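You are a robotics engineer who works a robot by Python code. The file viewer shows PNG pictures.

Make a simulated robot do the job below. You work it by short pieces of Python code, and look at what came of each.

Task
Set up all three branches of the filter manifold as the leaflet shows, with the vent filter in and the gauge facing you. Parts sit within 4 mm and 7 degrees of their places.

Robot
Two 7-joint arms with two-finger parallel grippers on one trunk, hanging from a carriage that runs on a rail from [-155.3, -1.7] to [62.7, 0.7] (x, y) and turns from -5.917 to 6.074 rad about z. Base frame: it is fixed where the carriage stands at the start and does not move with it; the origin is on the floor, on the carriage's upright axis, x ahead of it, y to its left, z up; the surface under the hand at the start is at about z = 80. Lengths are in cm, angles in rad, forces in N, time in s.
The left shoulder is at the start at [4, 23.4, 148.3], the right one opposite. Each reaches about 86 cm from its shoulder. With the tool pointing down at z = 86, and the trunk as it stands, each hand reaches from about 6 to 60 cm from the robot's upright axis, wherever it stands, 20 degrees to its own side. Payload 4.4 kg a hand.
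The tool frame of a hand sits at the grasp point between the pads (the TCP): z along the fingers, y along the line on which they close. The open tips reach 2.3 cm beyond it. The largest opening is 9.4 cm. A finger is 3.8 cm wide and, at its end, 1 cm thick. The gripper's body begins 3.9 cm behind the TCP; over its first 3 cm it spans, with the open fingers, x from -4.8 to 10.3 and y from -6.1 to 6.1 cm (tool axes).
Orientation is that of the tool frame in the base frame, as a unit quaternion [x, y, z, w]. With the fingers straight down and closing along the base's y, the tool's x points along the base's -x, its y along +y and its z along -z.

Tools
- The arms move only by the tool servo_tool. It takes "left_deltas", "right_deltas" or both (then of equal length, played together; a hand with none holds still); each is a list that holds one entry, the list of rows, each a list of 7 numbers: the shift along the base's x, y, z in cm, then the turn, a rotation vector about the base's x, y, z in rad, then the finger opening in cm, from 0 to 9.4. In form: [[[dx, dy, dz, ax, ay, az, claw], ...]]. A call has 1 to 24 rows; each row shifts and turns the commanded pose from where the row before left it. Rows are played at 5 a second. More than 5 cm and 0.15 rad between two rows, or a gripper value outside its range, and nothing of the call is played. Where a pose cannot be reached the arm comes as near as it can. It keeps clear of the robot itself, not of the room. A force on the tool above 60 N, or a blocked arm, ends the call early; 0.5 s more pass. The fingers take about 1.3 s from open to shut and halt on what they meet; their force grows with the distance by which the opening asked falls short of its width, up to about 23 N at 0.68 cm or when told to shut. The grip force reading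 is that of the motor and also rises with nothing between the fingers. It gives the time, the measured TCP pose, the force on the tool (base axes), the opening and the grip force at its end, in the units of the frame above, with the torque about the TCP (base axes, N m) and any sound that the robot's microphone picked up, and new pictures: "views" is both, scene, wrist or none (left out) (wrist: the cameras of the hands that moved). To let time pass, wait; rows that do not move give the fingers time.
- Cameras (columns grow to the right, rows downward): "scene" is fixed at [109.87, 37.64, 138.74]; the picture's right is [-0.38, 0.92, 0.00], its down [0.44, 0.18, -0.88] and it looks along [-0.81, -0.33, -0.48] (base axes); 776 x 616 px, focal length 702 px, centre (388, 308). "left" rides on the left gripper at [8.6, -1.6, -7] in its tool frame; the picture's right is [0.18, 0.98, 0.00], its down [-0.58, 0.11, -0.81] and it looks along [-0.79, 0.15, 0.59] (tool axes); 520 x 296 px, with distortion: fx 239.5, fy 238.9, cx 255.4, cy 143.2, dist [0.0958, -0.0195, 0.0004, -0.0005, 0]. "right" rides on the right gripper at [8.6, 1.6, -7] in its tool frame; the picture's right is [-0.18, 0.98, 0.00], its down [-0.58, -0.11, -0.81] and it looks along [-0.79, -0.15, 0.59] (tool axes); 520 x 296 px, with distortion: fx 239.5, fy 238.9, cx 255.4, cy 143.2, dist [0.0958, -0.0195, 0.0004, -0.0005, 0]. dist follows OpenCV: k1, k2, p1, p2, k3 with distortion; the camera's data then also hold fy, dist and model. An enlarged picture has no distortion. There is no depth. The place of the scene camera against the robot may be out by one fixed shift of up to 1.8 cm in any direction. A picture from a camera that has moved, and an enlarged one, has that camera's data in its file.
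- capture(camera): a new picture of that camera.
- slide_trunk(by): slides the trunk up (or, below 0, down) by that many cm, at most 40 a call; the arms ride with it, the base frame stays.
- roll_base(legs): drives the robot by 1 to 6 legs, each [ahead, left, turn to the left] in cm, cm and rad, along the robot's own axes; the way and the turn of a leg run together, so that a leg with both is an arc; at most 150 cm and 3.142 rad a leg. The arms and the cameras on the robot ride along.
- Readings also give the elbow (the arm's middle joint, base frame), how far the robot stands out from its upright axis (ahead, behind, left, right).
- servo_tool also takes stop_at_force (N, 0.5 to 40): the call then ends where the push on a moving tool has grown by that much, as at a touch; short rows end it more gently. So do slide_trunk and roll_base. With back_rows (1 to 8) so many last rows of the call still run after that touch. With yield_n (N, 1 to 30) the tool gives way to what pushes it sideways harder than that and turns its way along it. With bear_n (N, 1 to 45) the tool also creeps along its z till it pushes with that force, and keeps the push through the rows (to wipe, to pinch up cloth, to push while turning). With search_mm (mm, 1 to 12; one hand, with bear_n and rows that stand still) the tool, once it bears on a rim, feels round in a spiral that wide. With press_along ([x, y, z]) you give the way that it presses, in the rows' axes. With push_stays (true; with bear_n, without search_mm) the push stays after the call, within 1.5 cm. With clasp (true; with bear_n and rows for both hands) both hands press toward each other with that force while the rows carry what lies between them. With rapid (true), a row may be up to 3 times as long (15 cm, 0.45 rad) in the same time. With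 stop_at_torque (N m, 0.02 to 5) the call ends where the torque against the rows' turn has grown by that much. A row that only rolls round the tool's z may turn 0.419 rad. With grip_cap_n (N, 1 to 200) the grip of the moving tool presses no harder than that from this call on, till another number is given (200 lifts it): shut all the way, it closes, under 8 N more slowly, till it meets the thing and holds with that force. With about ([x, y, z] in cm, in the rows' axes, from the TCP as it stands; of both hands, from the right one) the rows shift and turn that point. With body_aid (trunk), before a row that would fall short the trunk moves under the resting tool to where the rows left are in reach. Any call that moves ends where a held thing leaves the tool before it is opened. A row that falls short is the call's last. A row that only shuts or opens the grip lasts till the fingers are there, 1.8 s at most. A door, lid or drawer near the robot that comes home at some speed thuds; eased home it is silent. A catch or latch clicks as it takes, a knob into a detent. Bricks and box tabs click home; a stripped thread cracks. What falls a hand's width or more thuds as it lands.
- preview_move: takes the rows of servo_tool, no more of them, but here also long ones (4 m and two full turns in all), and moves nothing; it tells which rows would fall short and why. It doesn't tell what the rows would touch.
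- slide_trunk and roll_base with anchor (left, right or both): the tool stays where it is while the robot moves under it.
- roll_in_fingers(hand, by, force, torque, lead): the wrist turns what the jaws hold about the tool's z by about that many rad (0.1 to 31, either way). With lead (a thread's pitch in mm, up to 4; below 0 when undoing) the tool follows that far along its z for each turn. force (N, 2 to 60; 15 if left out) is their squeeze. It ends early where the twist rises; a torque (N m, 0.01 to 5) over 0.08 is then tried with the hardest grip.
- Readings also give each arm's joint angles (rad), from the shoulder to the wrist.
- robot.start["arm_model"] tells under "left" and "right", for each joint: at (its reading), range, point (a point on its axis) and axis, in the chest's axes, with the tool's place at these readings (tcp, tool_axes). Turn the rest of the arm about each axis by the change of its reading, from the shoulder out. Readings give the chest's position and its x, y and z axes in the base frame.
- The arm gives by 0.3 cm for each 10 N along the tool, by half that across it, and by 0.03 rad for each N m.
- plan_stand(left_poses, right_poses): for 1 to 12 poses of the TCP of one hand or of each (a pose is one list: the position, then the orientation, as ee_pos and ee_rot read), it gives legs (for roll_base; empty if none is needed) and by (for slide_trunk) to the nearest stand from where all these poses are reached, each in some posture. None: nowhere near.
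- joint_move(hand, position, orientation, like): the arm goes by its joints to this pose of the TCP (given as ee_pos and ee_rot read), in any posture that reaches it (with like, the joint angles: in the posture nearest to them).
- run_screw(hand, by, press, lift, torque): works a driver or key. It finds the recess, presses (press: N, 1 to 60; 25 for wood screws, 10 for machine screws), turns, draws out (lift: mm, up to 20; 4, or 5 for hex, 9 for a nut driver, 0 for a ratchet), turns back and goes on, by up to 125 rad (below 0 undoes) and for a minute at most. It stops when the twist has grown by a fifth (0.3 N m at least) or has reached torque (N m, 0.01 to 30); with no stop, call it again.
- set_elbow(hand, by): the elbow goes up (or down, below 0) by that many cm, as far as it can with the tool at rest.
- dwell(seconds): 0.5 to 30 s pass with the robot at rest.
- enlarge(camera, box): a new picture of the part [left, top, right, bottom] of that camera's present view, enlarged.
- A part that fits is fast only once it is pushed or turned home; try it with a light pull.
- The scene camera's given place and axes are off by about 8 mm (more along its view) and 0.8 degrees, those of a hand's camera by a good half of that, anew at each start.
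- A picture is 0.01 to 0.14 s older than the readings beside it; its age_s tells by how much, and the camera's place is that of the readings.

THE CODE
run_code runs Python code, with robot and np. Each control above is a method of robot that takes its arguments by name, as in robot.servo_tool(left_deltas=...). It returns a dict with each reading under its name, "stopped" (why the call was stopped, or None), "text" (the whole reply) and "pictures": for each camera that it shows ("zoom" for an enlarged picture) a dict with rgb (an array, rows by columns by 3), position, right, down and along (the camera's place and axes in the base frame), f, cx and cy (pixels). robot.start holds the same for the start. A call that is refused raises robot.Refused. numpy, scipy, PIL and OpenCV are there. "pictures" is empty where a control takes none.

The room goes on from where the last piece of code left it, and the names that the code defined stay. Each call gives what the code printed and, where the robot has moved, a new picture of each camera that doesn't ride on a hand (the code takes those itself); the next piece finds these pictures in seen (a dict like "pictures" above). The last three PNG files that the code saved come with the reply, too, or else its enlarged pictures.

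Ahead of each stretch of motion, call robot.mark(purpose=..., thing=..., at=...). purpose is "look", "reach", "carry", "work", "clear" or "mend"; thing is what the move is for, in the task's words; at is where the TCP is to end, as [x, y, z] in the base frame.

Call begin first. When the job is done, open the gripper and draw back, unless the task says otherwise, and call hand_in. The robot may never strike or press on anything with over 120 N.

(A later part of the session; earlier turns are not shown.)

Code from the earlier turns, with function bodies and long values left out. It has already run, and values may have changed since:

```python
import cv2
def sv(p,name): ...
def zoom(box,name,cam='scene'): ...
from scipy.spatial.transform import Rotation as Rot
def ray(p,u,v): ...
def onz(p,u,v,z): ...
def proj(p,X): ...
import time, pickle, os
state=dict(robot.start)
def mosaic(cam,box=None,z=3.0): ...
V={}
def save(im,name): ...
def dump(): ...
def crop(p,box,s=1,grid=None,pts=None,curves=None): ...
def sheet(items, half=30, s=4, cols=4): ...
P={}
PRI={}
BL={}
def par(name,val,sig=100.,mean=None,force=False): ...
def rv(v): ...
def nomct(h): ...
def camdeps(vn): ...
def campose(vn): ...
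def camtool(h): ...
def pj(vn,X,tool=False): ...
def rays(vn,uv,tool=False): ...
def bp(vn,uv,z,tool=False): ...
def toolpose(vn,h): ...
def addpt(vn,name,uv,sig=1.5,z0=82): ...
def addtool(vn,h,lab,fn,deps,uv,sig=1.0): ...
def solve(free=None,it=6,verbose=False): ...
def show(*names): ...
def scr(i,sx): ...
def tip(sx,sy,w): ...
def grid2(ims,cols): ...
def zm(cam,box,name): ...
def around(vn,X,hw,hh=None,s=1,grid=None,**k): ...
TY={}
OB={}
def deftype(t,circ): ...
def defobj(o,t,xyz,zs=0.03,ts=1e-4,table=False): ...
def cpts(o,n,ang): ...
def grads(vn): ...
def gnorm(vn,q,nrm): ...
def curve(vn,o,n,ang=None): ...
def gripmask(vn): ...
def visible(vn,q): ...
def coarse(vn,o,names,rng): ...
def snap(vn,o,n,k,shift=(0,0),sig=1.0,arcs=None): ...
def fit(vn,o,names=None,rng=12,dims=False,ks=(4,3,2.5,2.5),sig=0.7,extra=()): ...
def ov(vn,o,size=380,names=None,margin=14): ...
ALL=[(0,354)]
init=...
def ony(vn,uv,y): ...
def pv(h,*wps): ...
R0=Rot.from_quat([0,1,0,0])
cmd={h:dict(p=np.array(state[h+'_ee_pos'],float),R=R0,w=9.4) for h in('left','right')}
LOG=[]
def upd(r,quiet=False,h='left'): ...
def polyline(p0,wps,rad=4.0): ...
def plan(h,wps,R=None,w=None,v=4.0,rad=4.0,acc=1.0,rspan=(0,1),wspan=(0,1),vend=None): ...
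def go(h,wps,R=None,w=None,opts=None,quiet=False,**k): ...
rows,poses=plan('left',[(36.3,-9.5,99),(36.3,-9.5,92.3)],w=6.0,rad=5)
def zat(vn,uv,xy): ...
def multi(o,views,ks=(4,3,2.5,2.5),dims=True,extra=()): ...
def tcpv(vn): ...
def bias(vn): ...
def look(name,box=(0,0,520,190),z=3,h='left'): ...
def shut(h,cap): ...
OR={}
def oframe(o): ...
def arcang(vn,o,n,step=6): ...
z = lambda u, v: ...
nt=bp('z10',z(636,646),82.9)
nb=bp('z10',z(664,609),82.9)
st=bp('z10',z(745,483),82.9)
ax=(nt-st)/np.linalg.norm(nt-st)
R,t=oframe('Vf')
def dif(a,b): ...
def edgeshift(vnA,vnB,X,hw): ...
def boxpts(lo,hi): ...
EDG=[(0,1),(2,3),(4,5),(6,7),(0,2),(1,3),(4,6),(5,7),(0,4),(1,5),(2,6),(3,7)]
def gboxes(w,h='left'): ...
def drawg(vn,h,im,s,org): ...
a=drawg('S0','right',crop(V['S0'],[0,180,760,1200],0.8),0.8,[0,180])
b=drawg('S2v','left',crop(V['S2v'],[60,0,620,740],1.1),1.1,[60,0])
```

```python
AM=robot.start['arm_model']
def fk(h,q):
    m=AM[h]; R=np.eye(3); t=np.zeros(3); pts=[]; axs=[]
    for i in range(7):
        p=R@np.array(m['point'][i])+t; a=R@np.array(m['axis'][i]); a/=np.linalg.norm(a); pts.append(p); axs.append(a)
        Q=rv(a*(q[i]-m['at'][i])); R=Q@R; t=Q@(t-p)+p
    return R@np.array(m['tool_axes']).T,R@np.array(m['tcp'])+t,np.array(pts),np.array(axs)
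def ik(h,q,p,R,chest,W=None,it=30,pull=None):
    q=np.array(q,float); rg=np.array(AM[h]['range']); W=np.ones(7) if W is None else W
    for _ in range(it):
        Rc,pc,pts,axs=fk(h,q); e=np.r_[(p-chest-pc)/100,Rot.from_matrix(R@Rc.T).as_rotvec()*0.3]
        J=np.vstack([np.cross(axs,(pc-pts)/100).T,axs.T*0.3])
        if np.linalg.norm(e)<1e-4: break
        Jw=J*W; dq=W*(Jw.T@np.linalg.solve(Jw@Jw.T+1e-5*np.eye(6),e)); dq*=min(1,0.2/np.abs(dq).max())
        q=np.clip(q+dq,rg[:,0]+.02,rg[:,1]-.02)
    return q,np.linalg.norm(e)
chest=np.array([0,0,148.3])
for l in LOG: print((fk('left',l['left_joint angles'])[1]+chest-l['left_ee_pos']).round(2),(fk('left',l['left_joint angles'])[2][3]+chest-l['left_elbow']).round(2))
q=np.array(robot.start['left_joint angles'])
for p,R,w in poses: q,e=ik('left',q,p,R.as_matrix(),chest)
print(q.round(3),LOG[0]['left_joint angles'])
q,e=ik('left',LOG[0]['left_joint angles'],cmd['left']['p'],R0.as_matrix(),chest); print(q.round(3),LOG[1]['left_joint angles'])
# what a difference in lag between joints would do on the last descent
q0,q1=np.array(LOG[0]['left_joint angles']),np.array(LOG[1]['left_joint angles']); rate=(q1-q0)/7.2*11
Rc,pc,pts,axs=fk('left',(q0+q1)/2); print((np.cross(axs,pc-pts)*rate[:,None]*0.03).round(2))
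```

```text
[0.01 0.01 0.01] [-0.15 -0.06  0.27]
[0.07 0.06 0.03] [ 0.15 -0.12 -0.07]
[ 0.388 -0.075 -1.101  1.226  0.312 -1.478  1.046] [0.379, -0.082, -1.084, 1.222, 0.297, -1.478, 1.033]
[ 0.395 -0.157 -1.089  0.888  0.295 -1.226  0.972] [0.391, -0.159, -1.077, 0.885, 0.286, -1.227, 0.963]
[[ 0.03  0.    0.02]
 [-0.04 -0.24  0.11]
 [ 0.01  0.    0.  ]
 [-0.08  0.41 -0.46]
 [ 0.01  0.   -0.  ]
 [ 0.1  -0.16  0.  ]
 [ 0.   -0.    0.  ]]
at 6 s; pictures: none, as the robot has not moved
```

```python
def Rz(a): return Rot.from_rotvec([0,0,a])
def Ry(a): return Rot.from_rotvec([0,a,0])
def Rx(a): return Rot.from_rotvec([a,0,0])
D=np.radians
MAN={'pV':(16.5,-7.63),'c1':(10.5,-7.72),'c2':(-1.55,-7.89),'c3':(-13.6,-8.06),'pG':(-19.55,-8.15)}
ENV={}
def cyl(n,xy,r,z0,z1): ENV[n]=('c',np.array(xy[:2],float),r,z0,z1)
def bx(n,lo,hi): ENV[n]=('b',np.array(lo,float),np.array(hi,float))
SZ={'S':(2.0,3.25),'B':(2.87,4.85),'F':(2.0,.65),'M':(2.53,.92),'U':(2.95,7.45),'L':(2.95,.75)}
def envparts():
    for o in init:
        if o=='V' or o in GONE: ENV.pop(o,None); ENV.pop(o+'k',None); continue
        p=P['o_'+o]; cyl(o,p,SZ[o[0]][0],80,p[2]+SZ[o[0]][1])
        if o[0]=='L': cyl(o+'k',p,.8,80,82.35)
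GONE=set(); envparts()
bx('table',(-200,-45,70),(200,29,80)); bx('rack',(28.7,-12.3,80),(68.8,2.2,80.8)); bx('wall',(-200,-60,0),(200,-41,300))
bx('G',(33.6,6.6,80),(38.4,8.8,87.2))
for n,x,z in[('k1',32.8,83.85),('k2',40.8,82.7),('k3',48.8,83.85),('k4',56.8,82.7),('k5',64.8,83.85)]: cyl(n,(x,-8.6),1.2,80,z)
def envman():
    for n,xy in MAN.items():
        if n[0]=='c': cyl(n,xy,2.02,87.2,90.55); cyl(n+'n',xy,1.0,84,87.3)
        else: cyl(n,xy,.92,84,88.55)
    ENV['pipe']=('s',np.array([22,-7.55,84.2]),np.array([-28,-8.27,84.2]),1.2)
envman()
bx('st1',(19.4,-9.8,80),(20.6,-5.4,86.2)); bx('st2',(-24.1,-10.4,80),(-22.8,-6,86.2)); bx('ft1',(18.6,-13.1,80),(21.6,-2.1,80.7)); bx('ft2',(-25,-13.7,80),(-22,-2.6,80.7))
ENV['leaf']=('l',)
def sdf(e,X):
    if e[0]=='c':
        a=np.linalg.norm(X[:,:2]-e[1],axis=1)-e[2]; b=np.maximum(e[3]-X[:,2],X[:,2]-e[4]); return np.hypot(np.maximum(a,0),np.maximum(b,0))+np.minimum(np.maximum(a,b),0)
    if e[0]=='b':
        d=np.maximum(e[1]-X,X-e[2]); return np.linalg.norm(np.maximum(d,0),axis=1)+np.minimum(d.max(1),0)
    if e[0]=='s':
        u=e[2]-e[1]; t=np.clip((X-e[1])@u/(u@u),0,1); return np.linalg.norm(X-e[1]-t[:,None]*u,axis=1)-e[3]
    if e[0]=='l':
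        u=np.array([0,-0.479,0.878]); n=np.array([0,0.878,0.479]); Y=X-[0,-16.7,80]
        return sdf(('b',np.array([24.5,0,-15.]),np.array([67,33,0.])),np.c_[X[:,0],Y@u,Y@n])
def surf(lo,hi,st=0.5):
    g=[np.linspace(a,b,max(2,int((b-a)/st)+2)) for a,b in zip(lo,hi)]; G=np.stack(np.meshgrid(*g,indexing='ij'),-1)
    m=np.ones(G.shape[:3],bool); m[1:-1,1:-1,1:-1]=False; return G[m]
_gp={}
def gpts(w,h):
    k=(round(w,1),h)
    if k not in _gp:
        d={n:surf(*b) for n,b in gboxes(k[0],h).items()}; d['ring']=d['ring'][np.hypot(*d['ring'][:,:2].T)<3.9]
        _gp[k]=(np.vstack(list(d.values())),np.concatenate([[n]*len(v) for n,v in d.items()]))
    return _gp[k]
def clear(h,p,R,w,q=None,ch=None,skip=(),held=None):
    G,lab=gpts(w,h); X=G@R.as_matrix().T+p; rad=np.zeros(len(X)); lab=list(lab)
    if held is not None: X=np.vstack([X,held@R.as_matrix().T+p]); rad=np.zeros(len(X)); lab+=['held']*len(held)
    if q is not None:
        _,_,pts,axs=fk(h,q); pts=pts+ch; t=np.linspace(0,1,9)[:,None]
        A=np.vstack([pts[5]+axs[5]*np.array([[-2.2],[0],[2.2]]),pts[5]+(pts[3]-pts[5])*t,pts[3][None],pts[3]+(pts[1]-pts[3])*t])
        X=np.vstack([X,A]); rad=np.r_[rad,[5.0]*3,[4.3]*9,8.3,[5]*9]; lab+=['wrist']*3+['fore']*9+['elbow']+['upper']*9
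    out=[]
    for n,e in ENV.items():
        if n in skip: continue
        if e[0]=='c' and q is None and np.linalg.norm(e[1]-p[:2])>22: continue
        d=sdf(e,X)-rad; i=d.argmin(); out.append((round(float(d[i]),2),n,str(lab[i])))
    return sorted(out)
def sim(h,poses,q=None,X0=None,skip=(),held=None,top=2):
    q=np.array(state[h+'_joint angles'] if q is None else q); ch=np.array([state['chest position'][0] if X0 is None else X0,0,148.3]); rg=np.array(AM[h]['range'])
    best={}; mlim=9; merr=0; jump=0
    for p,R,w in poses:
        q0=q; q,e=ik(h,q,p,R.as_matrix(),ch); merr=max(merr,e); jump=max(jump,np.abs(q-q0).max())
        m=np.minimum(q-rg[:,0],rg[:,1]-q)
        if m.min()<mlim: mlim=m.min(); jl=m.argmin()+1
        for d,n,l in clear(h,p,R,w,q,ch,skip,held)[:4]:
            if n not in best or d<best[n][0]: best[n]=(d,n,l)
    return q,dict(err=round(merr,3),lim=(round(mlim,2),int(jl)),jump=round(jump,2),near=sorted(best.values())[:top])
def planfrom(h,c0,*a,**k):
    old=cmd[h]; cmd[h]=c0
    try: return plan(h,*a,**k)[1]
    finally: cmd[h]=old
def cp(p): return dict(p=p[0],R=p[1],w=p[2])
Cv=np.array([42.03,-1.44,82.96])
for X0 in(18,26):
  for al in(35,45,55):
    Rg=Rz(.105)*Ry(D(al))*R0; off=np.array([-0.35,0,1.3]); pg=Cv-Rg.apply(off)
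    up=planfrom('left',cmd['left'],[cmd['left']['p']+[0,0,11]],w=8); q,_=sim('left',up)
    c=cp(up[-1]); c['p']=c['p']+[X0,0,0]
    a=planfrom('left',c,[pg-Rg.apply([0,0,8]),pg],R=Rg,w=7.5,rspan=(0,.6)); q,i=sim('left',a,q,X0)
    print(X0,al,'pick',q.round(2),i)
    for psi in(0,-45,-90):
        Rp=Rz(D(psi))*Ry(D(al-90))*R0; pp=np.array([16.5,-7.63,90.1])-Rp.apply(off)
        b=planfrom('left',dict(p=pg,R=Rg,w=4.4),[pg+[0,0,14],pp+[0,0,9],pp],R=Rp,rspan=(0.15,.85)); q2,i=sim('left',b,q,X0,skip=('rack','table'))
        print('    ',psi,len(b),q2.round(2),i)
```

```text
18 35 pick [ 0.21 -0.   -0.9   1.07  0.65 -1.6   0.85] {'err': np.float64(0.0), 'lim': (np.float64(0.24), 6), 'jump': np.float64(0.09), 'near': [(0.46, 'rack', 'tip-1'), (1.03, 'k2', 'tip-1')]}
     0 20 [-0.22  0.01 -1.85  1.23 -1.11 -1.68  2.  ] {'err': np.float64(0.0), 'lim': (np.float64(0.18), 6), 'jump': np.float64(0.2), 'near': [(-0.57, 'pipe', 'cam'), (0.1, 'c1', 'bar')]}
     -45 22 [-0.19  0.3  -1.75  1.53 -1.28 -0.97  1.53] {'err': np.float64(0.0), 'lim': (np.float64(0.21), 6), 'jump': np.float64(0.2), 'near': [(-0.92, 'c1', 'fin-1'), (1.28, 'pV', 'tip1')]}
     -90 25 [-0.11  0.44 -1.57  1.68 -0.24 -0.28  0.14] {'err': np.float64(0.0), 'lim': (np.float64(0.21), 6), 'jump': np.float64(0.15), 'near': [(0.58, 'c1', 'fin-1'), (0.7, 'U2', 'cam')]}
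18 45 pick [ 0.26 -0.07 -0.85  0.88  0.75 -1.66  0.76] {'err': np.float64(0.0), 'lim': (np.float64(0.2), 6), 'jump': np.float64(0.11), 'near': [(0.37, 'rack', 'tip-1'), (1.1, 'k2', 'tip-1')]}
     0 20 [-0.2   0.05 -1.82  1.36 -0.96 -1.63  1.92] {'err': np.float64(0.0), 'lim': (np.float64(0.1), 6), 'jump': np.float64(0.2), 'near': [(0.16, 'c2', 'cam'), (0.92, 'c1', 'fin-1')]}
     -45 22 [-0.16  0.3  -1.76  1.61 -1.   -1.03  1.32] {'err': np.float64(0.0), 'lim': (np.float64(0.12), 6), 'jump': np.float64(0.18), 'near': [(-0.65, 'c1', 'fin-1'), (1.29, 'pV', 'tip-1')]}
     -90 25 [-0.08  0.42 -1.62  1.75 -0.2  -0.55  0.13] {'err': np.float64(0.0), 'lim': (np.float64(0.12), 6), 'jump': np.float64(0.15), 'near': [(0.59, 'c1', 'fin-1'), (1.29, 'pV', 'tip-1')]}
18 55 pick [ 0.35 -0.15 -0.81  0.59  0.83 -1.7   0.63] {'err': np.float64(0.0), 'lim': (np.float64(0.19), 6), 'jump': np.float64(0.17), 'near': [(0.33, 'rack', 'tip-1'), (0.71, 'F2', 'box')]}
     0 20 [-0.2   0.08 -1.77  1.47 -0.8  -1.59  1.83] {'err': np.float64(0.0), 'lim': (np.float64(0.03), 6), 'jump': np.float64(0.22), 'near': [(1.14, 'F2', 'box'), (1.31, 'pV', 'tip-1')]}
     -45 22 [-0.13  0.27 -1.77  1.67 -0.74 -1.14  1.17] {'err': np.float64(0.0), 'lim': (np.float64(0.04), 6), 'jump': np.float64(0.19), 'near': [(-0.47, 'c1', 'fin-1'), (1.09, 'F2', 'box')]}
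     -90 25 [-0.03  0.37 -1.68  1.78 -0.17 -0.81  0.16] {'err': np.float64(0.0), 'lim': (np.float64(0.03), 6), 'jump': np.float64(0.16), 'near': [(0.59, 'c1', 'fin-1'), (1.03, 'F2', 'box')]}
26 35 pick [ 0.05  0.06 -0.95  1.27  0.59 -1.59  0.95] {'err': np.float64(0.0), 'lim': (np.float64(0.21), 6), 'jump': np.float64(0.08), 'near': [(0.46, 'rack', 'tip-1'), (1.03, 'k2', 'tip-1')]}
     0 20 [-0.36 -0.05 -1.89  1.03 -1.19 -1.71  2.12] {'err': np.float64(0.0), 'lim': (np.float64(0.19), 6), 'jump': np.float64(0.2), 'near': [(-0.57, 'pipe', 'cam'), (0.1, 'c1', 'bar')]}
     -45 22 [-0.25  0.24 -1.9   1.39 -1.36 -1.11  1.64] {'err': np.float64(0.0), 'lim': (np.float64(0.22), 6), 'jump': np.float64(0.18), 'near': [(-0.92, 'c1', 'fin-1'), (1.28, 'pV', 'tip1')]}
     -90 25 [-0.25  0.42 -1.61  1.62 -0.68 -0.28  0.47] {'err': np.float64(0.0), 'lim': (np.float64(0.23), 6), 'jump': np.float64(0.14), 'near': [(0.58, 'c1', 'fin-1'), (0.7, 'U2', 'cam')]}
26 45 pick [ 0.09  0.01 -0.9   1.13  0.71 -1.67  0.87] {'err': np.float64(0.0), 'lim': (np.float64(0.17), 6), 'jump': np.float64(0.08), 'near': [(0.37, 'rack', 'tip-1'), (1.1, 'k2', 'tip-1')]}
     0 20 [-0.34 -0.   -1.86  1.2  -1.05 -1.66  2.03] {'err': np.float64(0.0), 'lim': (np.float64(0.12), 6), 'jump': np.float64(0.2), 'near': [(0.16, 'c2', 'cam'), (0.92, 'c1', 'fin-1')]}
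     -45 22 [-0.24  0.24 -1.89  1.49 -1.11 -1.14  1.46] {'err': np.float64(0.0), 'lim': (np.float64(0.14), 6), 'jump': np.float64(0.18), 'near': [(-0.65, 'c1', 'fin-1'), (1.29, 'pV', 'tip-1')]}
     -90 25 [-0.16  0.39 -1.74  1.68 -0.52 -0.57  0.4 ] {'err': np.float64(0.0), 'lim': (np.float64(0.15), 6), 'jump': np.float64(0.13), 'near': [(0.59, 'c1', 'fin-1'), (1.29, 'pV', 'tip-1')]}
26 55 pick [ 0.14 -0.04 -0.85  0.94  0.8  -1.74  0.78] {'err': np.float64(0.0), 'lim': (np.float64(0.12), 6), 'jump': np.float64(0.09), 'near': [(0.33, 'rack', 'tip-1'), (0.71, 'F2', 'box')]}
     0 20 [-0.33  0.04 -1.82  1.33 -0.91 -1.6   1.94] {'err': np.float64(0.0), 'lim': (np.float64(0.05), 6), 'jump': np.float64(0.2), 'near': [(1.14, 'F2', 'box'), (1.31, 'pV', 'tip-1')]}
     -45 22 [-0.21  0.23 -1.89  1.56 -0.87 -1.21  1.31] {'err': np.float64(0.0), 'lim': (np.float64(0.06), 6), 'jump': np.float64(0.17), 'near': [(-0.47, 'c1', 'fin-1'), (1.09, 'F2', 'box')]}
     -90 25 [-0.09  0.34 -1.84  1.72 -0.39 -0.84  0.38] {'err': np.float64(0.0), 'lim': (np.float64(0.05), 6), 'jump': np.float64(0.14), 'near': [(0.59, 'c1', 'fin-1'), (1.03, 'F2', 'box')]}
at 6 s; pictures: none, as the robot has not moved
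```

```python
def resync(h,rot=True):
    cmd[h]['p']=np.array(state[h+'_ee_pos'],float)
    if rot: cmd[h]['R']=Rot.from_quat(state[h+'_ee_rot'])
def roll(d):
    r=robot.roll_base(legs=[[d,0.011*d,0]]); upd(r,True); resync('left'); resync('right')
    print('rolled',r['stopped'],r['robot x, y, heading'],r['chest position'],r['left_ee_pos'],r['left_ee_rot'],r['right_ee_pos']); return r
Rg=Rz(.105)*Ry(D(50))*R0; offV=np.array([-0.55,0,1.5]); pg=Cv-Rg.apply(offV)
robot.mark(purpose='mend',thing='vent filter',at=pg.round(1).tolist())
go('left',[cmd['left']['p']+[0,0,10]],w=7.6,v=3,acc=0.6,wspan=(0.3,1))
roll(22)
rows,poses=plan('left',[pg-Rg.apply([0,0,7])],R=Rg,v=3)
print(len(rows),sim('left',poses))
```

```text
t 7.6 stop None pos [36.81, -9.06, 95.1] dcmd [-0.04  0.06 -0.  ] drot [-0.002  0.     0.   ] F [0.3, 0.2, 0.8] w 7.61 g 0.1 elb [19.6, 18.46, 114.59] q [0.389, -0.059, -1.068, 1.318, 0.312, -1.56, 1.038] chest [-0.02, -0.09, 148.28]
  >> left joints allow a turn about the tool's z of: [4.712, -0.873]
rolled None [22.45, 0.42, -0.001] [22.3, 0.23, 148.41] [59.26, -8.83, 95.05] [-0.001, 1.0, -0.001, 0.0] [82.3, -16.28, 109.56]
9 (array([ 0.26911464, -0.02175966, -0.82788703,  1.03159358,  0.8354907 ,
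       -1.83939468,  0.83084334]), {'err': np.float64(0.0), 'lim': (np.float64(0.17), 6), 'jump': np.float64(0.09), 'near': [(2.71, 'k3', 'tip-1'), (4.88, 'F2', 'tip1')]})
at 10 s; pictures: scene
```

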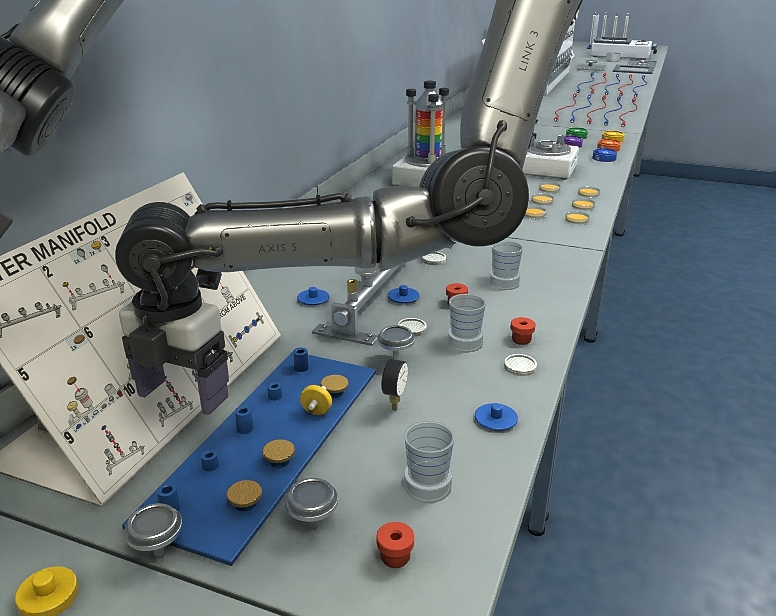

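```python
look('L3',(100,0,520,190),z=3)
zoom([90,195,200,300],'a.png')
go('left',[pg-Rg.apply([0,0,7])],R=Rg,v=2.5,acc=.7)
look('L4',(0,0,520,190),z=3); save(V['L4'],'b.png'); print(bias('L3'),bias('L4'))
```

```text
t 12.1 stop None pos [48.13, -0.77, 88.74] dcmd [-0.02  0.02 -0.11] drot [ 0.002  0.002 -0.   ] F [-0.6, 0.3, 0.1] w 7.61 g 0.1 elb [38.3, 20.31, 112.8] q [0.267, -0.033, -0.817, 1.019, 0.817, -1.843, 0.824] chest [22.35, 0.24, 148.41]
  >> left joints allow a turn about the tool's z of: [3.84, -2.094]
[ 0.00116648  0.15210954 -0.01237813] [ 0.15689638  0.12002121 -0.04379892]
at 12 s; pictures: scene, a.png, b.png
```

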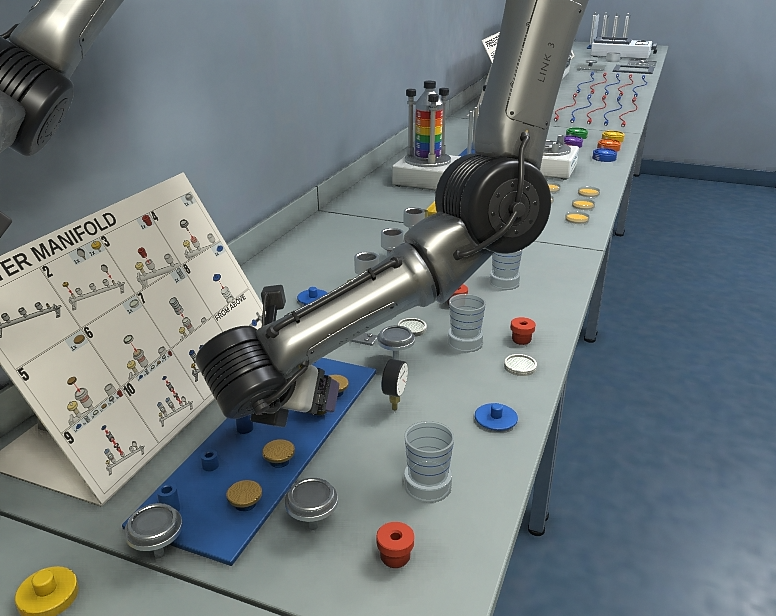

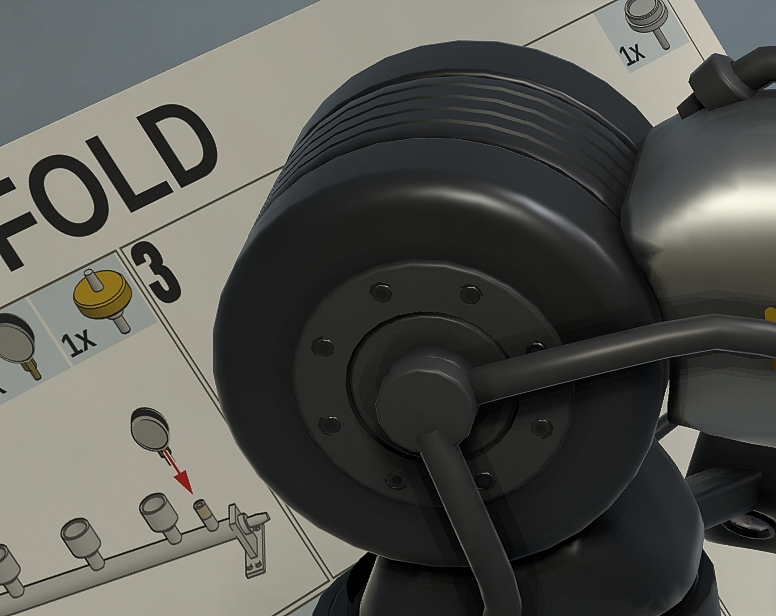

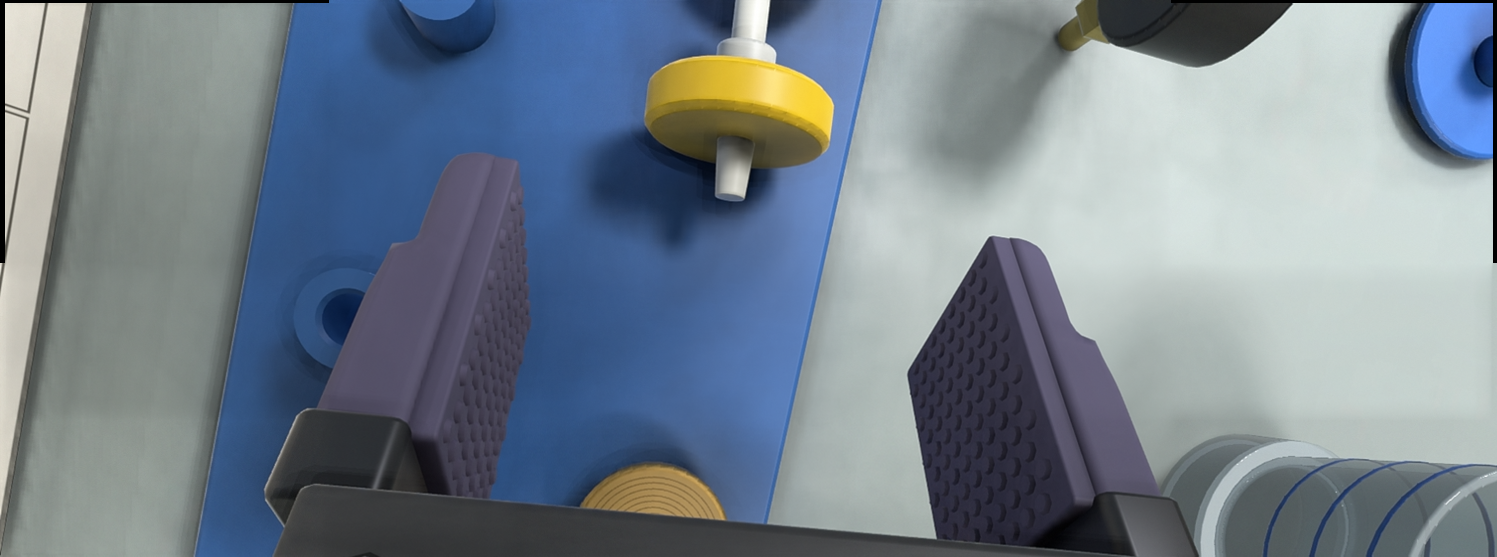

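```python
def camdeps(vn):
    v=V[vn]
    if v['cam']=='scene': return ['cam_scene']
    return ['cam_'+v['cam'],par('n_'+vn,np.zeros(6),np.array([.08]*3+[0.002]*3))]
for k in PRI:
    if k.startswith('n_'): PRI[k]=(np.zeros(6),np.array([.08]*3+[0.002]*3))
camdeps('L4')
multi('Vf',{'L4':['top','bot','nb','nt'],'z10':['top','bot','nb','nt']},ks=(8,6,4,3,2.5),dims=False,extra=['n_L4'])
R,t=oframe('Vf'); Cv=t+R[:,2]*3.12; print('axis',R[:,2].round(3),'centre',Cv.round(2)); show('n_L4'); print(bias('L4'))
save(grid2([ov('L4','Vf',420,margin=20),zoom([130,215,235,300],'z.png')['rgb'][::1,::1][100:520,100:600]],2),'a.png'); os.remove('z.png')
```

```text
axis [ 0.993  0.116 -0.01 ] centre [42.22 -1.34 83.11]
n_L4 [ 0.    -0.014 -0.05  -0.     0.    -0.001] +- [0.058 0.047 0.056 0.002 0.002 0.002]
[ 0.15350083  0.10330649 -0.09442277]
at 12 s; pictures: a.png
```

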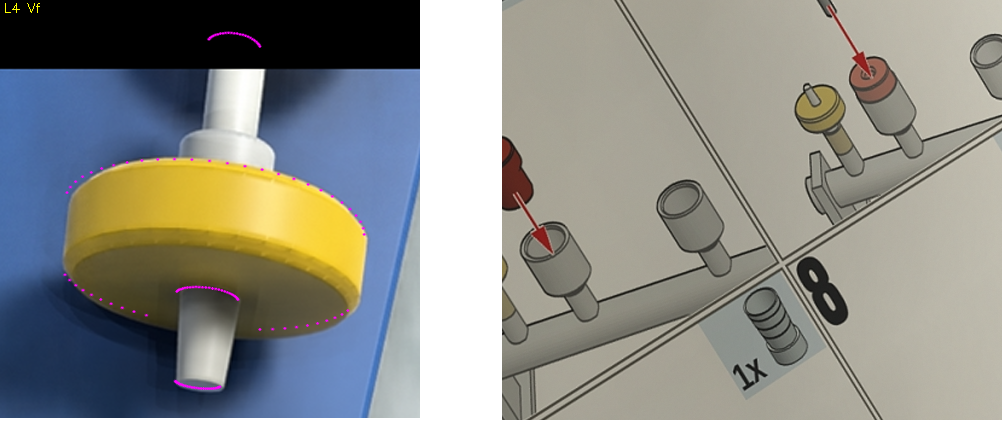

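```python
Cv=np.array([42.15,-1.37,83.05]); Rg=Rz(.112)*Ry(D(50))*R0
pg=Cv-Rg.apply(offV)-bias('L4')
go('left',[pg],R=Rg,v=0.9,acc=.3,opts=dict(stop_at_force=6))
look('L5',(130,0,390,170),z=3); save(V['L5'],'a.png')
```

```text
t 15.6 stop None pos [42.76, -1.34, 84.54] dcmd [-0.03  0.04  0.01] drot [0.004 0.002 0.001] F [-0.6, 0.2, 0.3] w 7.61 g 0.0 elb [35.34, 19.44, 112.17] q [0.185, -0.049, -0.848, 0.951, 0.77, -1.716, 0.794] chest [22.34, 0.24, 148.41]
  >> left joints allow a turn about the tool's z of: [3.84, -2.094]
at 16 s; pictures: scene, a.png
```

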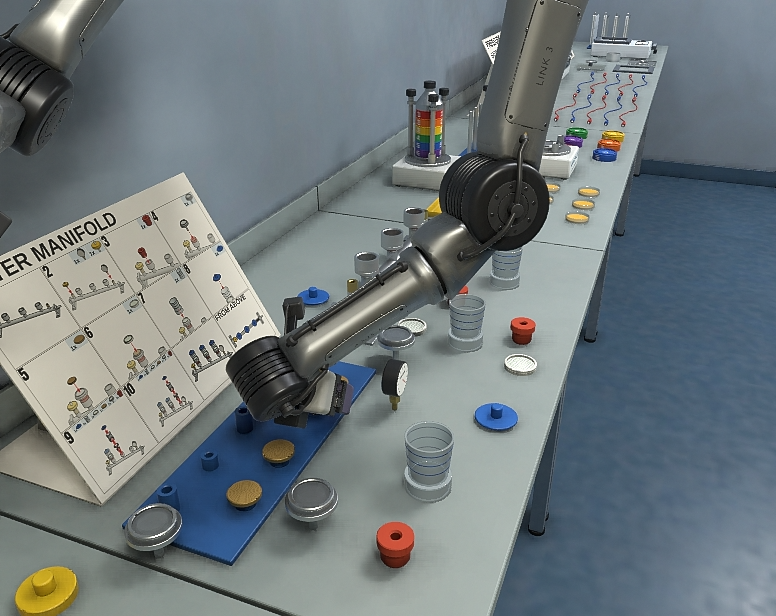

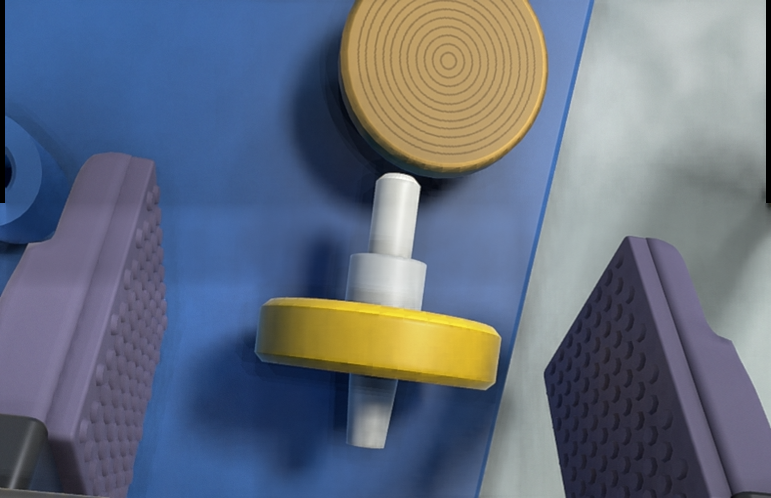

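```python
addpt('L5','F3c',(449.3,60.3),1.0); solve({'n_L5'})
for n,uv in {'tip':(399,174),'collar end':(388.5,255),'disc bot':(383,300),'disc top':(375,378),'nipple':(365.5,447.5),'L':(256,329),'R':(501,360)}.items():
    X=bp('L5',uv,83.05); R,t=tcpv('L5'); print(n,X.round(2),(R.T@(X-t)).round(2))
print(bias('L5'))
shut('left',18)
look('L6',(130,0,390,170),z=3); save(V['L6'],'a.png')
```

```text
tip [39.12 -1.7  83.05] [1.27 0.11 3.81]
collar end [40.56 -1.55 83.05] [0.34 0.1  2.7 ]
disc bot [41.37 -1.46 83.05] [-0.18  0.1   2.08]
disc top [42.78 -1.28 83.05] [-1.1   0.12  0.99]
nipple [44.07 -1.15 83.05] [-1.93  0.1   0.  ]
L [42.42 -3.56 83.05] [-0.7  -2.11  1.45]
R [41.91  0.97 83.05] [-0.71  2.45  1.46]
[ 0.06010031 -0.01428139 -0.00498092]
t 17.4 stop None pos [42.75, -1.36, 84.53] dcmd [-0.04  0.02  0.  ] drot [0.004 0.002 0.001] F [0.6, 0.4, -0.1] w 4.21 g 18.2 elb [35.34, 19.44, 112.17] q [0.185, -0.049, -0.848, 0.951, 0.77, -1.716, 0.794] chest [22.34, 0.24, 148.41]
  >> left joints allow a turn about the tool's z of: [3.84, -2.094]
at 17 s; pictures: scene, a.png
```

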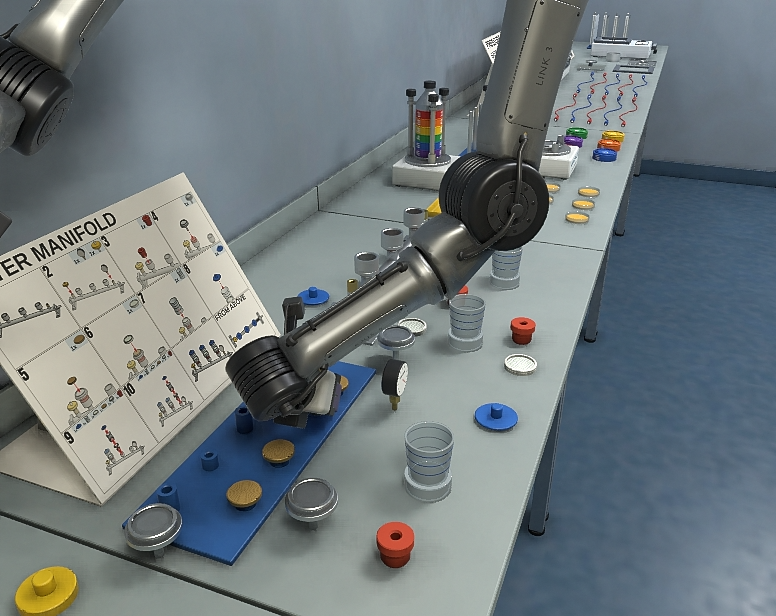

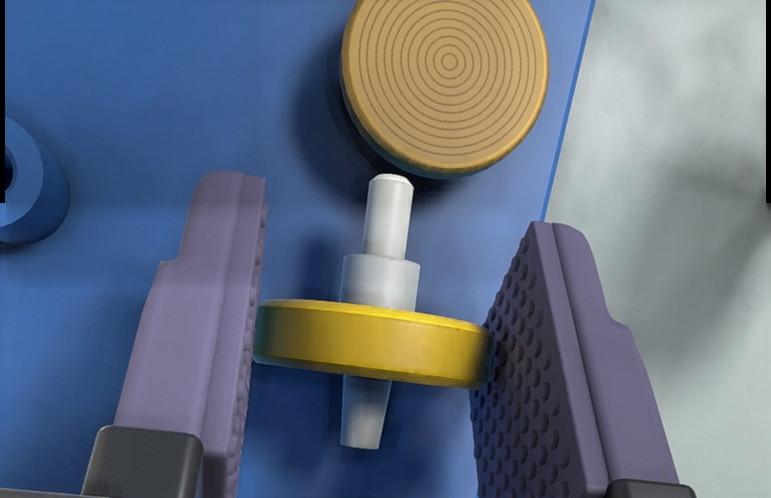

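```python
tipT=np.array([1.27,0.0,3.81]); axT=np.array([-.643,0,-.766])
heldV=np.vstack([tipT+axT*z+r*(np.cos(a)*np.array([0,1,0])+np.sin(a)*np.cross(axT,[0,1,0])) for z,r in[(0,.4),(2.45,2.2),(3.65,2.2)] for a in np.linspace(0,6.28,16)])
for psi in(-80,-90,-100,-110,-120):
    Rp=Rz(D(psi))*Ry(D(-40))*R0; seat=np.array([16.5,-7.63,87.0])-Rp.apply(tipT)
    rows,ps=plan('left',[cmd['left']['p']+[0,0,12],seat+[0,0,10],seat+[0,0,4]],R=Rp,rspan=(0.08,.95),rad=7,v=3.2,acc=.8)
    q,i=sim('left',ps[2:],held=heldV,top=3); print(psi,len(rows),q.round(2),i,clear('left',seat,Rp,5.0)[:2],seat.round(1))
```

```text
-80 21 [-0.13  0.41 -1.76  1.86 -0.52 -0.84  0.5 ] {'err': np.float64(0.0), 'lim': (np.float64(0.16), 6), 'jump': np.float64(0.18), 'near': [(2.45, 'pV', 'held'), (3.05, 'rack', 'held'), (3.1, 'F3', 'held')]} [(0.03, 'c1', 'fin-1'), (1.5, 'c1n', 'tip-1')] [16.2 -6.2 90.7]
-90 21 [-0.09  0.42 -1.75  1.88 -0.32 -0.8   0.25] {'err': np.float64(0.0), 'lim': (np.float64(0.16), 6), 'jump': np.float64(0.18), 'near': [(2.45, 'pV', 'held'), (3.03, 'rack', 'held'), (3.08, 'F3', 'held')]} [(0.43, 'c1', 'tip-1'), (1.56, 'st1', 'tip1')] [16.5 -6.2 90.7]
-100 22 [-0.04  0.42 -1.75  1.89 -0.11 -0.79 -0.  ] {'err': np.float64(0.0), 'lim': (np.float64(0.16), 6), 'jump': np.float64(0.17), 'near': [(2.45, 'pV', 'held'), (2.85, 'rack', 'held'), (2.9, 'F3', 'held')]} [(0.32, 'c1', 'tip-1'), (1.56, 'st1', 'tip1')] [16.8 -6.2 90.7]
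-110 23 [ 0.01  0.4  -1.75  1.9   0.1  -0.81 -0.25] {'err': np.float64(0.0), 'lim': (np.float64(0.15), 6), 'jump': np.float64(0.16), 'near': [(2.45, 'pV', 'held'), (2.69, 'rack', 'held'), (2.75, 'F3', 'held')]} [(0.15, 'c1', 'tip-1'), (1.56, 'st1', 'tip1')] [17.  -6.2 90.7]
-120 24 [ 0.05  0.38 -1.74  1.89  0.29 -0.86 -0.48] {'err': np.float64(0.0), 'lim': (np.float64(0.15), 6), 'jump': np.float64(0.15), 'near': [(2.45, 'pV', 'held'), (2.55, 'rack', 'held'), (2.61, 'F3', 'held')]} [(0.27, 'c1', 'tip-1'), (1.56, 'st1', 'tip1')] [17.2 -6.4 90.7]
at 17 s; pictures: none, as the robot has not moved
```

```python
GONE.add('V')
Rp=Rz(D(-92))*Ry(D(-40))*R0; seat=np.array([16.5,-7.63,87.0])-Rp.apply(tipT)
robot.mark(purpose='carry',thing='vent filter',at=seat.round(1).tolist())
go('left',[cmd['left']['p']+[0.3,0,12],seat+[0,0,10],seat+[0,0,4]],R=Rp,rspan=(0.08,.95),rad=7,v=3.1,acc=.7)
look('L7',(0,0,520,190),z=3); save(V['L7'],'a.png'); zm('scene',[320,225,400,320],'z11'); save(V['z11'],'b.png')
```

```text
t 22.1 stop None pos [16.41, -6.14, 94.62] dcmd [-0.14  0.01 -0.11] drot [-0.     0.     0.003] F [0.5, -0.1, -0.5] w 4.2 g 18.4 elb [23.17, 36.07, 112.99] q [-0.072, 0.414, -1.761, 1.878, -0.286, -0.796, 0.216] chest [22.35, 0.24, 148.43]
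  >> left joints allow a turn about the tool's z of: [4.189, -4.014]
at 22 s; pictures: scene, a.png, b.png
```

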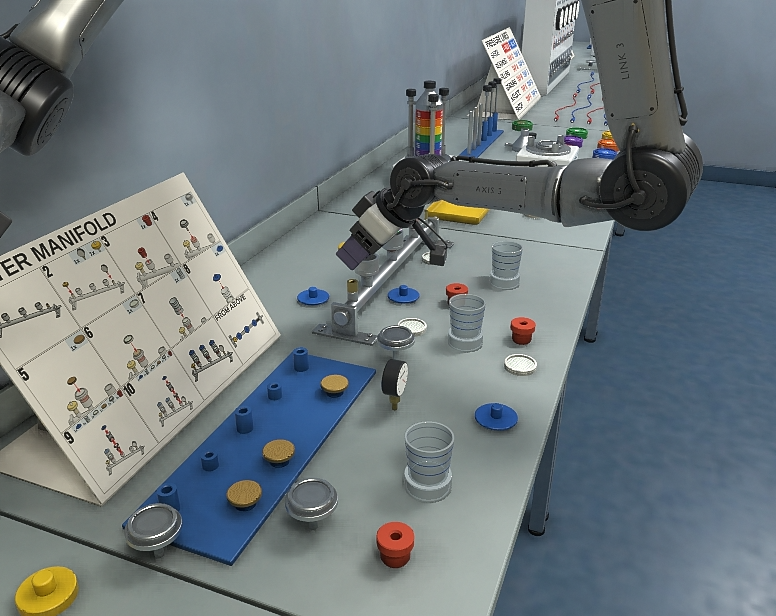

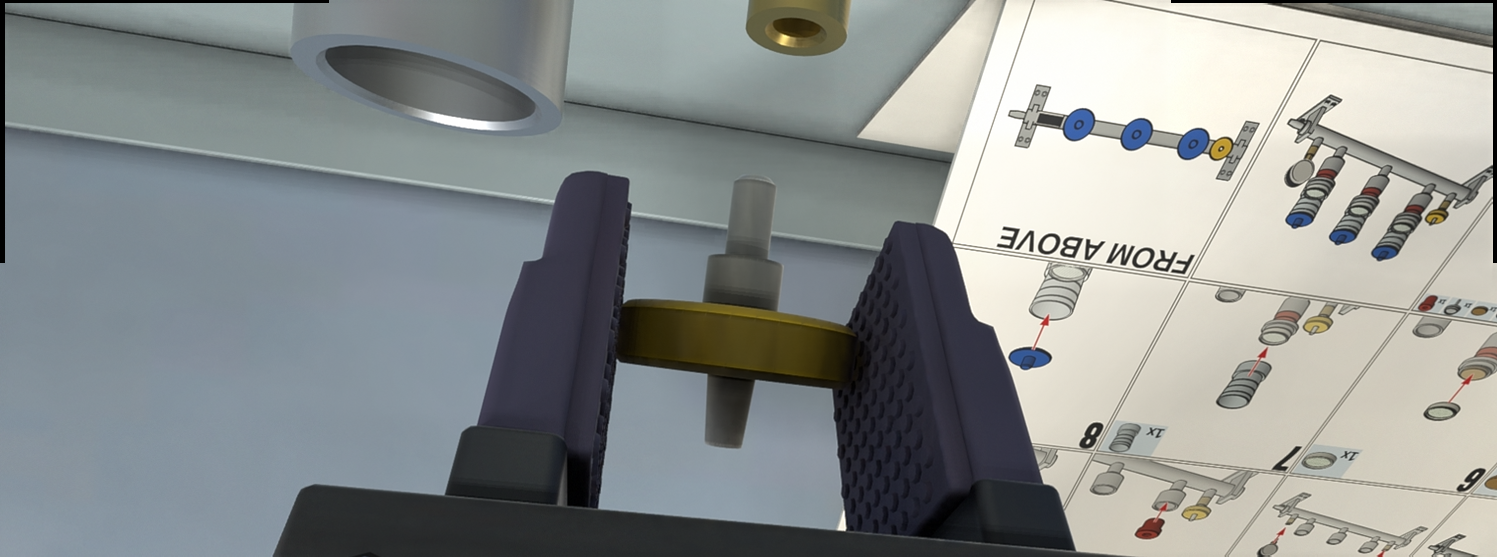

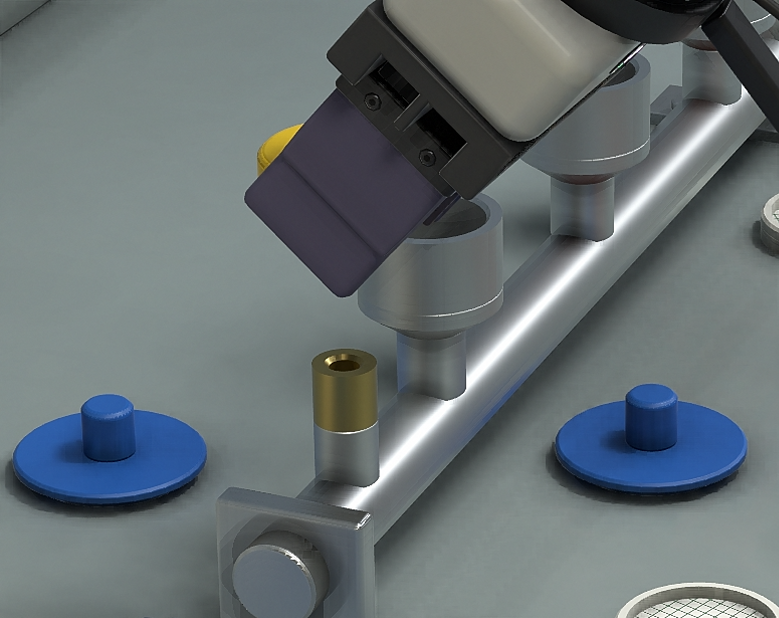

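```python
deftype('P',{'out':(0,.9,ALL),'ch':(0,.56,ALL)})
deftype('C',{'out':(0,2.0,[(95,265)]),'in':(0,1.7,ALL),'hole':(-.17,1.55,[(120,240)])})
for n in('out','ch'): PRI['c_P_'+n][1][0]=0.005 if n=='out' else .03
PRI['c_C_out'][1][0]=0.005; PRI['c_C_in'][1][0]=0.03
def tri(obs):
    A=np.zeros((3,3)); b=np.zeros(3)
    for vn,uv in obs:
        t,d=rays(vn,uv); d=d[0]/np.linalg.norm(d[0]); M=np.eye(3)-np.outer(d,d); A+=M; b+=M@t
    X=np.linalg.solve(A,b); return X,[np.round(pj(vn,X)[0]-uv,1) for vn,uv in obs]
X,e=tri([('L7',(796.5,31)),('z11',(343.5,362))]); print(X,e); defobj('pV','P',X,zs=1)
X,e=tri([('L7',(430,85)),('S0',(1465.5,1027))]); print(X,e); defobj('c1','C',X,zs=1)
camdeps('L7')
multi('pV',{'L7':None,'z11':None},ks=(5,4,3,2.5)); multi('c1',{'L7':None,'z1':None},ks=(6,5,4,3,2.5))
solve({'n_L7','o_pV','o_c1','c_P_out','c_P_ch','c_C_out','c_C_in','c_C_hole'})
show('o_pV','o_c1','n_L7','c_P_out','c_P_ch','c_C_out','c_C_in','c_C_hole'); print(bias('L7'))
save(grid2([ov('L7','pV',300),ov('z11','pV',300),ov('L7','c1',300),ov('z1','c1',300),crop(V['z11'],[240,110,320,190],3.75,10),crop(V['L7'],[710,160,800,250],3.33,10)],3),'a.png')
```

```text
[16.86994775 -7.47903149 88.4813037 ] [array([-2.5,  5.9]), array([1.3, 3.5])]
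[10.72540957 -7.63030205 90.34613907] [array([-1.9,  4.3]), array([0.1, 1.8])]
o_pV [16.853 -7.314 88.462  0.     0.   ] +- [0.072 0.038 0.041 0.    0.   ]
o_c1 [10.599 -7.692 90.356 -0.    -0.   ] +- [0.084 0.042 0.044 0.    0.   ]
n_L7 [-0.014  0.036  0.004  0.     0.     0.   ] +- [0.072 0.044 0.041 0.002 0.002 0.002]
c_P_out [-0.     0.888] +- [0.005 0.008]
c_P_ch [0.004 0.548] +- [0.009 0.008]
c_C_out [0.    1.936] +- [0.005 0.031]
c_C_in [-0.007  1.62 ] +- [0.016 0.01 ]
c_C_hole [-0.055  1.359] +- [0.023 0.041]
[-0.01652009  0.18052614 -0.07748586]
at 22 s; pictures: a.png
```

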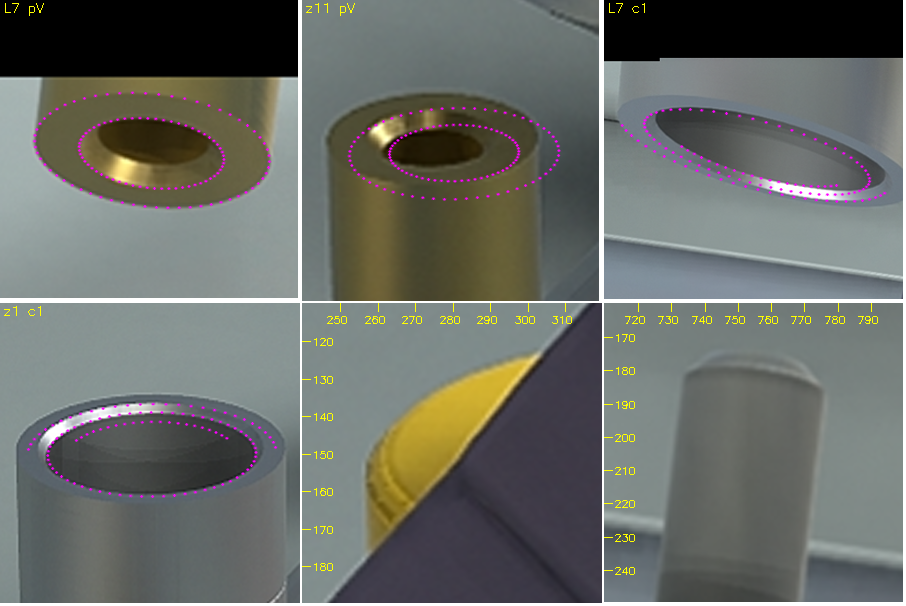

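```python
def dropc(o=None):
    for k in [k for k in BL if k[0] in('c','tab') and (o is None or k[2]==o)]: del BL[k]
dropc()
TILES=[]
def cen(vn,t,X,zref=0,names=None,rng=8,ks=(4,3,2.5,2),dims=False,zs=0.25,uv=None,size=260,ts=1e-4):
    # X: guess of the point on the axis zref above the part's origin
    X=np.array(X,float)
    if uv is not None: X=bp(vn,uv,X[2])
    o='tmp'; defobj(o,t,X-[0,0,zref],zs=zs,ts=ts); r=fit(vn,o,names,rng=rng,dims=dims,ks=ks)
    R,p=oframe(o); X=p+R[:,2]*zref; TILES.append(ov(vn,o,size,names)); dropc(o); return pj(vn,X)[0],X,r
def tiles(cols=4,name='a.png'):
    save(grid2(TILES,min(cols,len(TILES))),name); TILES.clear()
deftype('P',{'out':(0,.9,ALL),'ch':(0,.555,ALL)})
deftype('C',{'out':(0,2.02,[(60,300)]),'in':(0,1.78,ALL),'hole':(-.17,1.6,[(120,240)])})
PRI['c_C_out'][1][:]=0.005; PRI['c_C_in'][1][0]=0.005
obs=[]
for vn,t,n,X,uv,dm in[('L7','P','pVc',(16.8,-7.5,88.48),(796.5,31),0),('z11','P','pVc',(16.8,-7.5,88.48),(343.5,362),0),('L7','C','c1c',(10.7,-7.6,90.4),(432,88),1),('S0','C','c1c',(10.7,-7.6,90.4),(1465.5,1027),0)]:
    u,X,r=cen(vn,t,X,uv=uv,dims=dm,rng=6); print(vn,n,u.round(1),X.round(2),r); addpt(vn,n,u,0.8,X[2])
show('c_C_out','c_C_in','c_C_hole')
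print(solve(it=10,verbose=1.2)); show('cam_scene','cam_left','pVc','c1c','n_L7','n_L5','n_L1','n_L0','F3c'); print(bias('L7'),camtool('left')[1])
tiles()
```

```text
L7 pVc [795.3  32.8] [16.88 -7.5  88.38] [0.3, 0.31]
z11 pVc [343.6 362.2] [16.59 -7.65 88.42] [0.24, 0.46]
L7 c1c [434.7  93.2] [11.01 -7.01 90.57] [0.3, 0.21, 0.24]
S0 c1c [1465.1 1025. ] [11.22 -7.43 90.76] [0.71, 0.68, 0.21]
c_C_out [-0.    2.02] +- [0.004 0.005]
c_C_in [0.    1.692] +- [0.004 0.012]
c_C_hole [-0.129  1.602] +- [0.027 0.075]
12.210857352291614
cam_scene [-4.1460e-01  3.1430e-01 -1.0485e+00  7.5000e-03 -7.0000e-04  1.7000e-03] +- [0.1518 0.1171 0.0991 0.0013 0.0017 0.001 ]
cam_left [-0.1868  0.0322 -0.4752 -0.0062  0.0035 -0.0017] +- [0.0174 0.041  0.0437 0.003  0.0017 0.0011]
pVc [16.855 -7.51  88.501] +- [0.079 0.07  0.069]
c1c [10.839 -7.588 90.506] +- [0.102 0.096 0.071]
n_L7 [-0.024 -0.033  0.076 -0.001  0.    -0.   ] +- [0.077 0.071 0.061 0.002 0.002 0.002]
n_L5 [ 0.028 -0.077 -0.025 -0.001 -0.     0.   ] +- [0.059 0.053 0.075 0.002 0.002 0.002]
n_L1 [ 0.017 -0.024  0.052 -0.    -0.001 -0.   ] +- [0.067 0.053 0.065 0.002 0.002 0.002]
n_L0 [-0.003 -0.008  0.011 -0.    -0.    -0.   ] +- [0.08  0.071 0.077 0.002 0.002 0.002]
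F3c [36.819 -1.203 82.686] +- [0.062 0.045 0.07 ]
[-0.03090064  0.11092017  0.00842048] [ 8.92362357 -1.85024126 -7.30727893]
at 22 s; pictures: a.png
```

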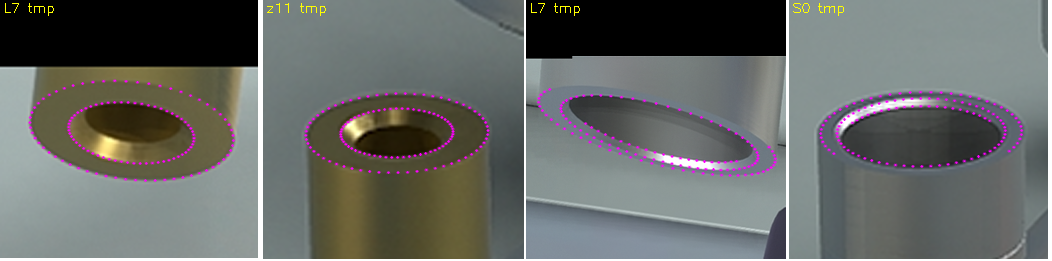

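```python
deftype('C',{'out':(0,2.10,[(60,300)]),'in':(0,1.77,ALL),'hole':(-.14,1.66,[(120,240)])})
t,d=rays('z11',(257.0,160)); d=d[0][:2]/np.linalg.norm(d[0][:2]); nrm=np.array([d[1],-d[0]]); nrm*=np.sign(nrm[1])
R,tc=tcpv('L7')
for r in(2.2,2.25):
    for lab,uv in(('tip',(755.2,177.5)),('collar',(744,283)),('disc',(738,340)),('nipple',(724,446))):
        o,e=rays('L7',uv); e=e[0]; s=(r-(o[:2]-t[:2])@nrm)/(e[:2]@nrm); X=o+s*e; print(r,lab,X.round(2),(R.T@(X-tc)).round(2))
print('from the grasp',(tc+R@tipT).round(2),(R@axT).round(3))
```

```text
2.2 tip [16.47 -7.66 91.06] [1.14 0.   3.86]
2.2 collar [16.5  -7.64 92.96] [-0.08  0.03  2.39]
2.2 disc [16.51 -7.64 94.01] [-0.74  0.04  1.59]
2.2 nipple [16.49 -7.65 95.98] [-2.02  0.02  0.09]
2.25 tip [16.46 -7.61 91.07] [ 1.17 -0.01  3.81]
2.25 collar [16.49 -7.59 92.97] [-0.04  0.02  2.35]
2.25 disc [16.51 -7.58 94.01] [-0.7   0.03  1.55]
2.25 nipple [16.49 -7.59 95.97] [-1.98  0.01  0.06]
from the grasp [16.47 -7.53 91.01] [0.001 0.003 1.   ]
at 22 s; pictures: none, as the robot has not moved
```

```python
p0=cmd['left']['p']+[0.385,0.09,-2.25]
go('left',[p0],v=0.8,acc=.3)
look('L8',(200,10,300,110),z=6); zm('scene',[320,225,400,320],'z12')
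u,X,r=cen('L8','P',P['pVc'],rng=14); print(u,X,r); TILES.clear()
save(grid2([crop(V['L8'],[130,130,480,480],1.5,25),crop(V['z12'],[220,180,480,440],2,25)],2),'a.png')
```

```text
t 23.4 stop None pos [16.86, -5.92, 92.52] dcmd [-0.08  0.14  0.04] drot [ 0.001 -0.001  0.004] F [0.2, -0.4, -0.8] w 4.2 g 18.1 elb [23.44, 35.49, 112.84] q [-0.066, 0.403, -1.751, 1.808, -0.284, -0.735, 0.227] chest [22.34, 0.24, 148.43]
  >> left joints allow a turn about the tool's z of: [4.189, -4.014]
[379.64246717 259.20494433] [16.80906464 -7.48494276 88.48327217] [0.48, 0.46]
at 23 s; pictures: scene, a.png
```

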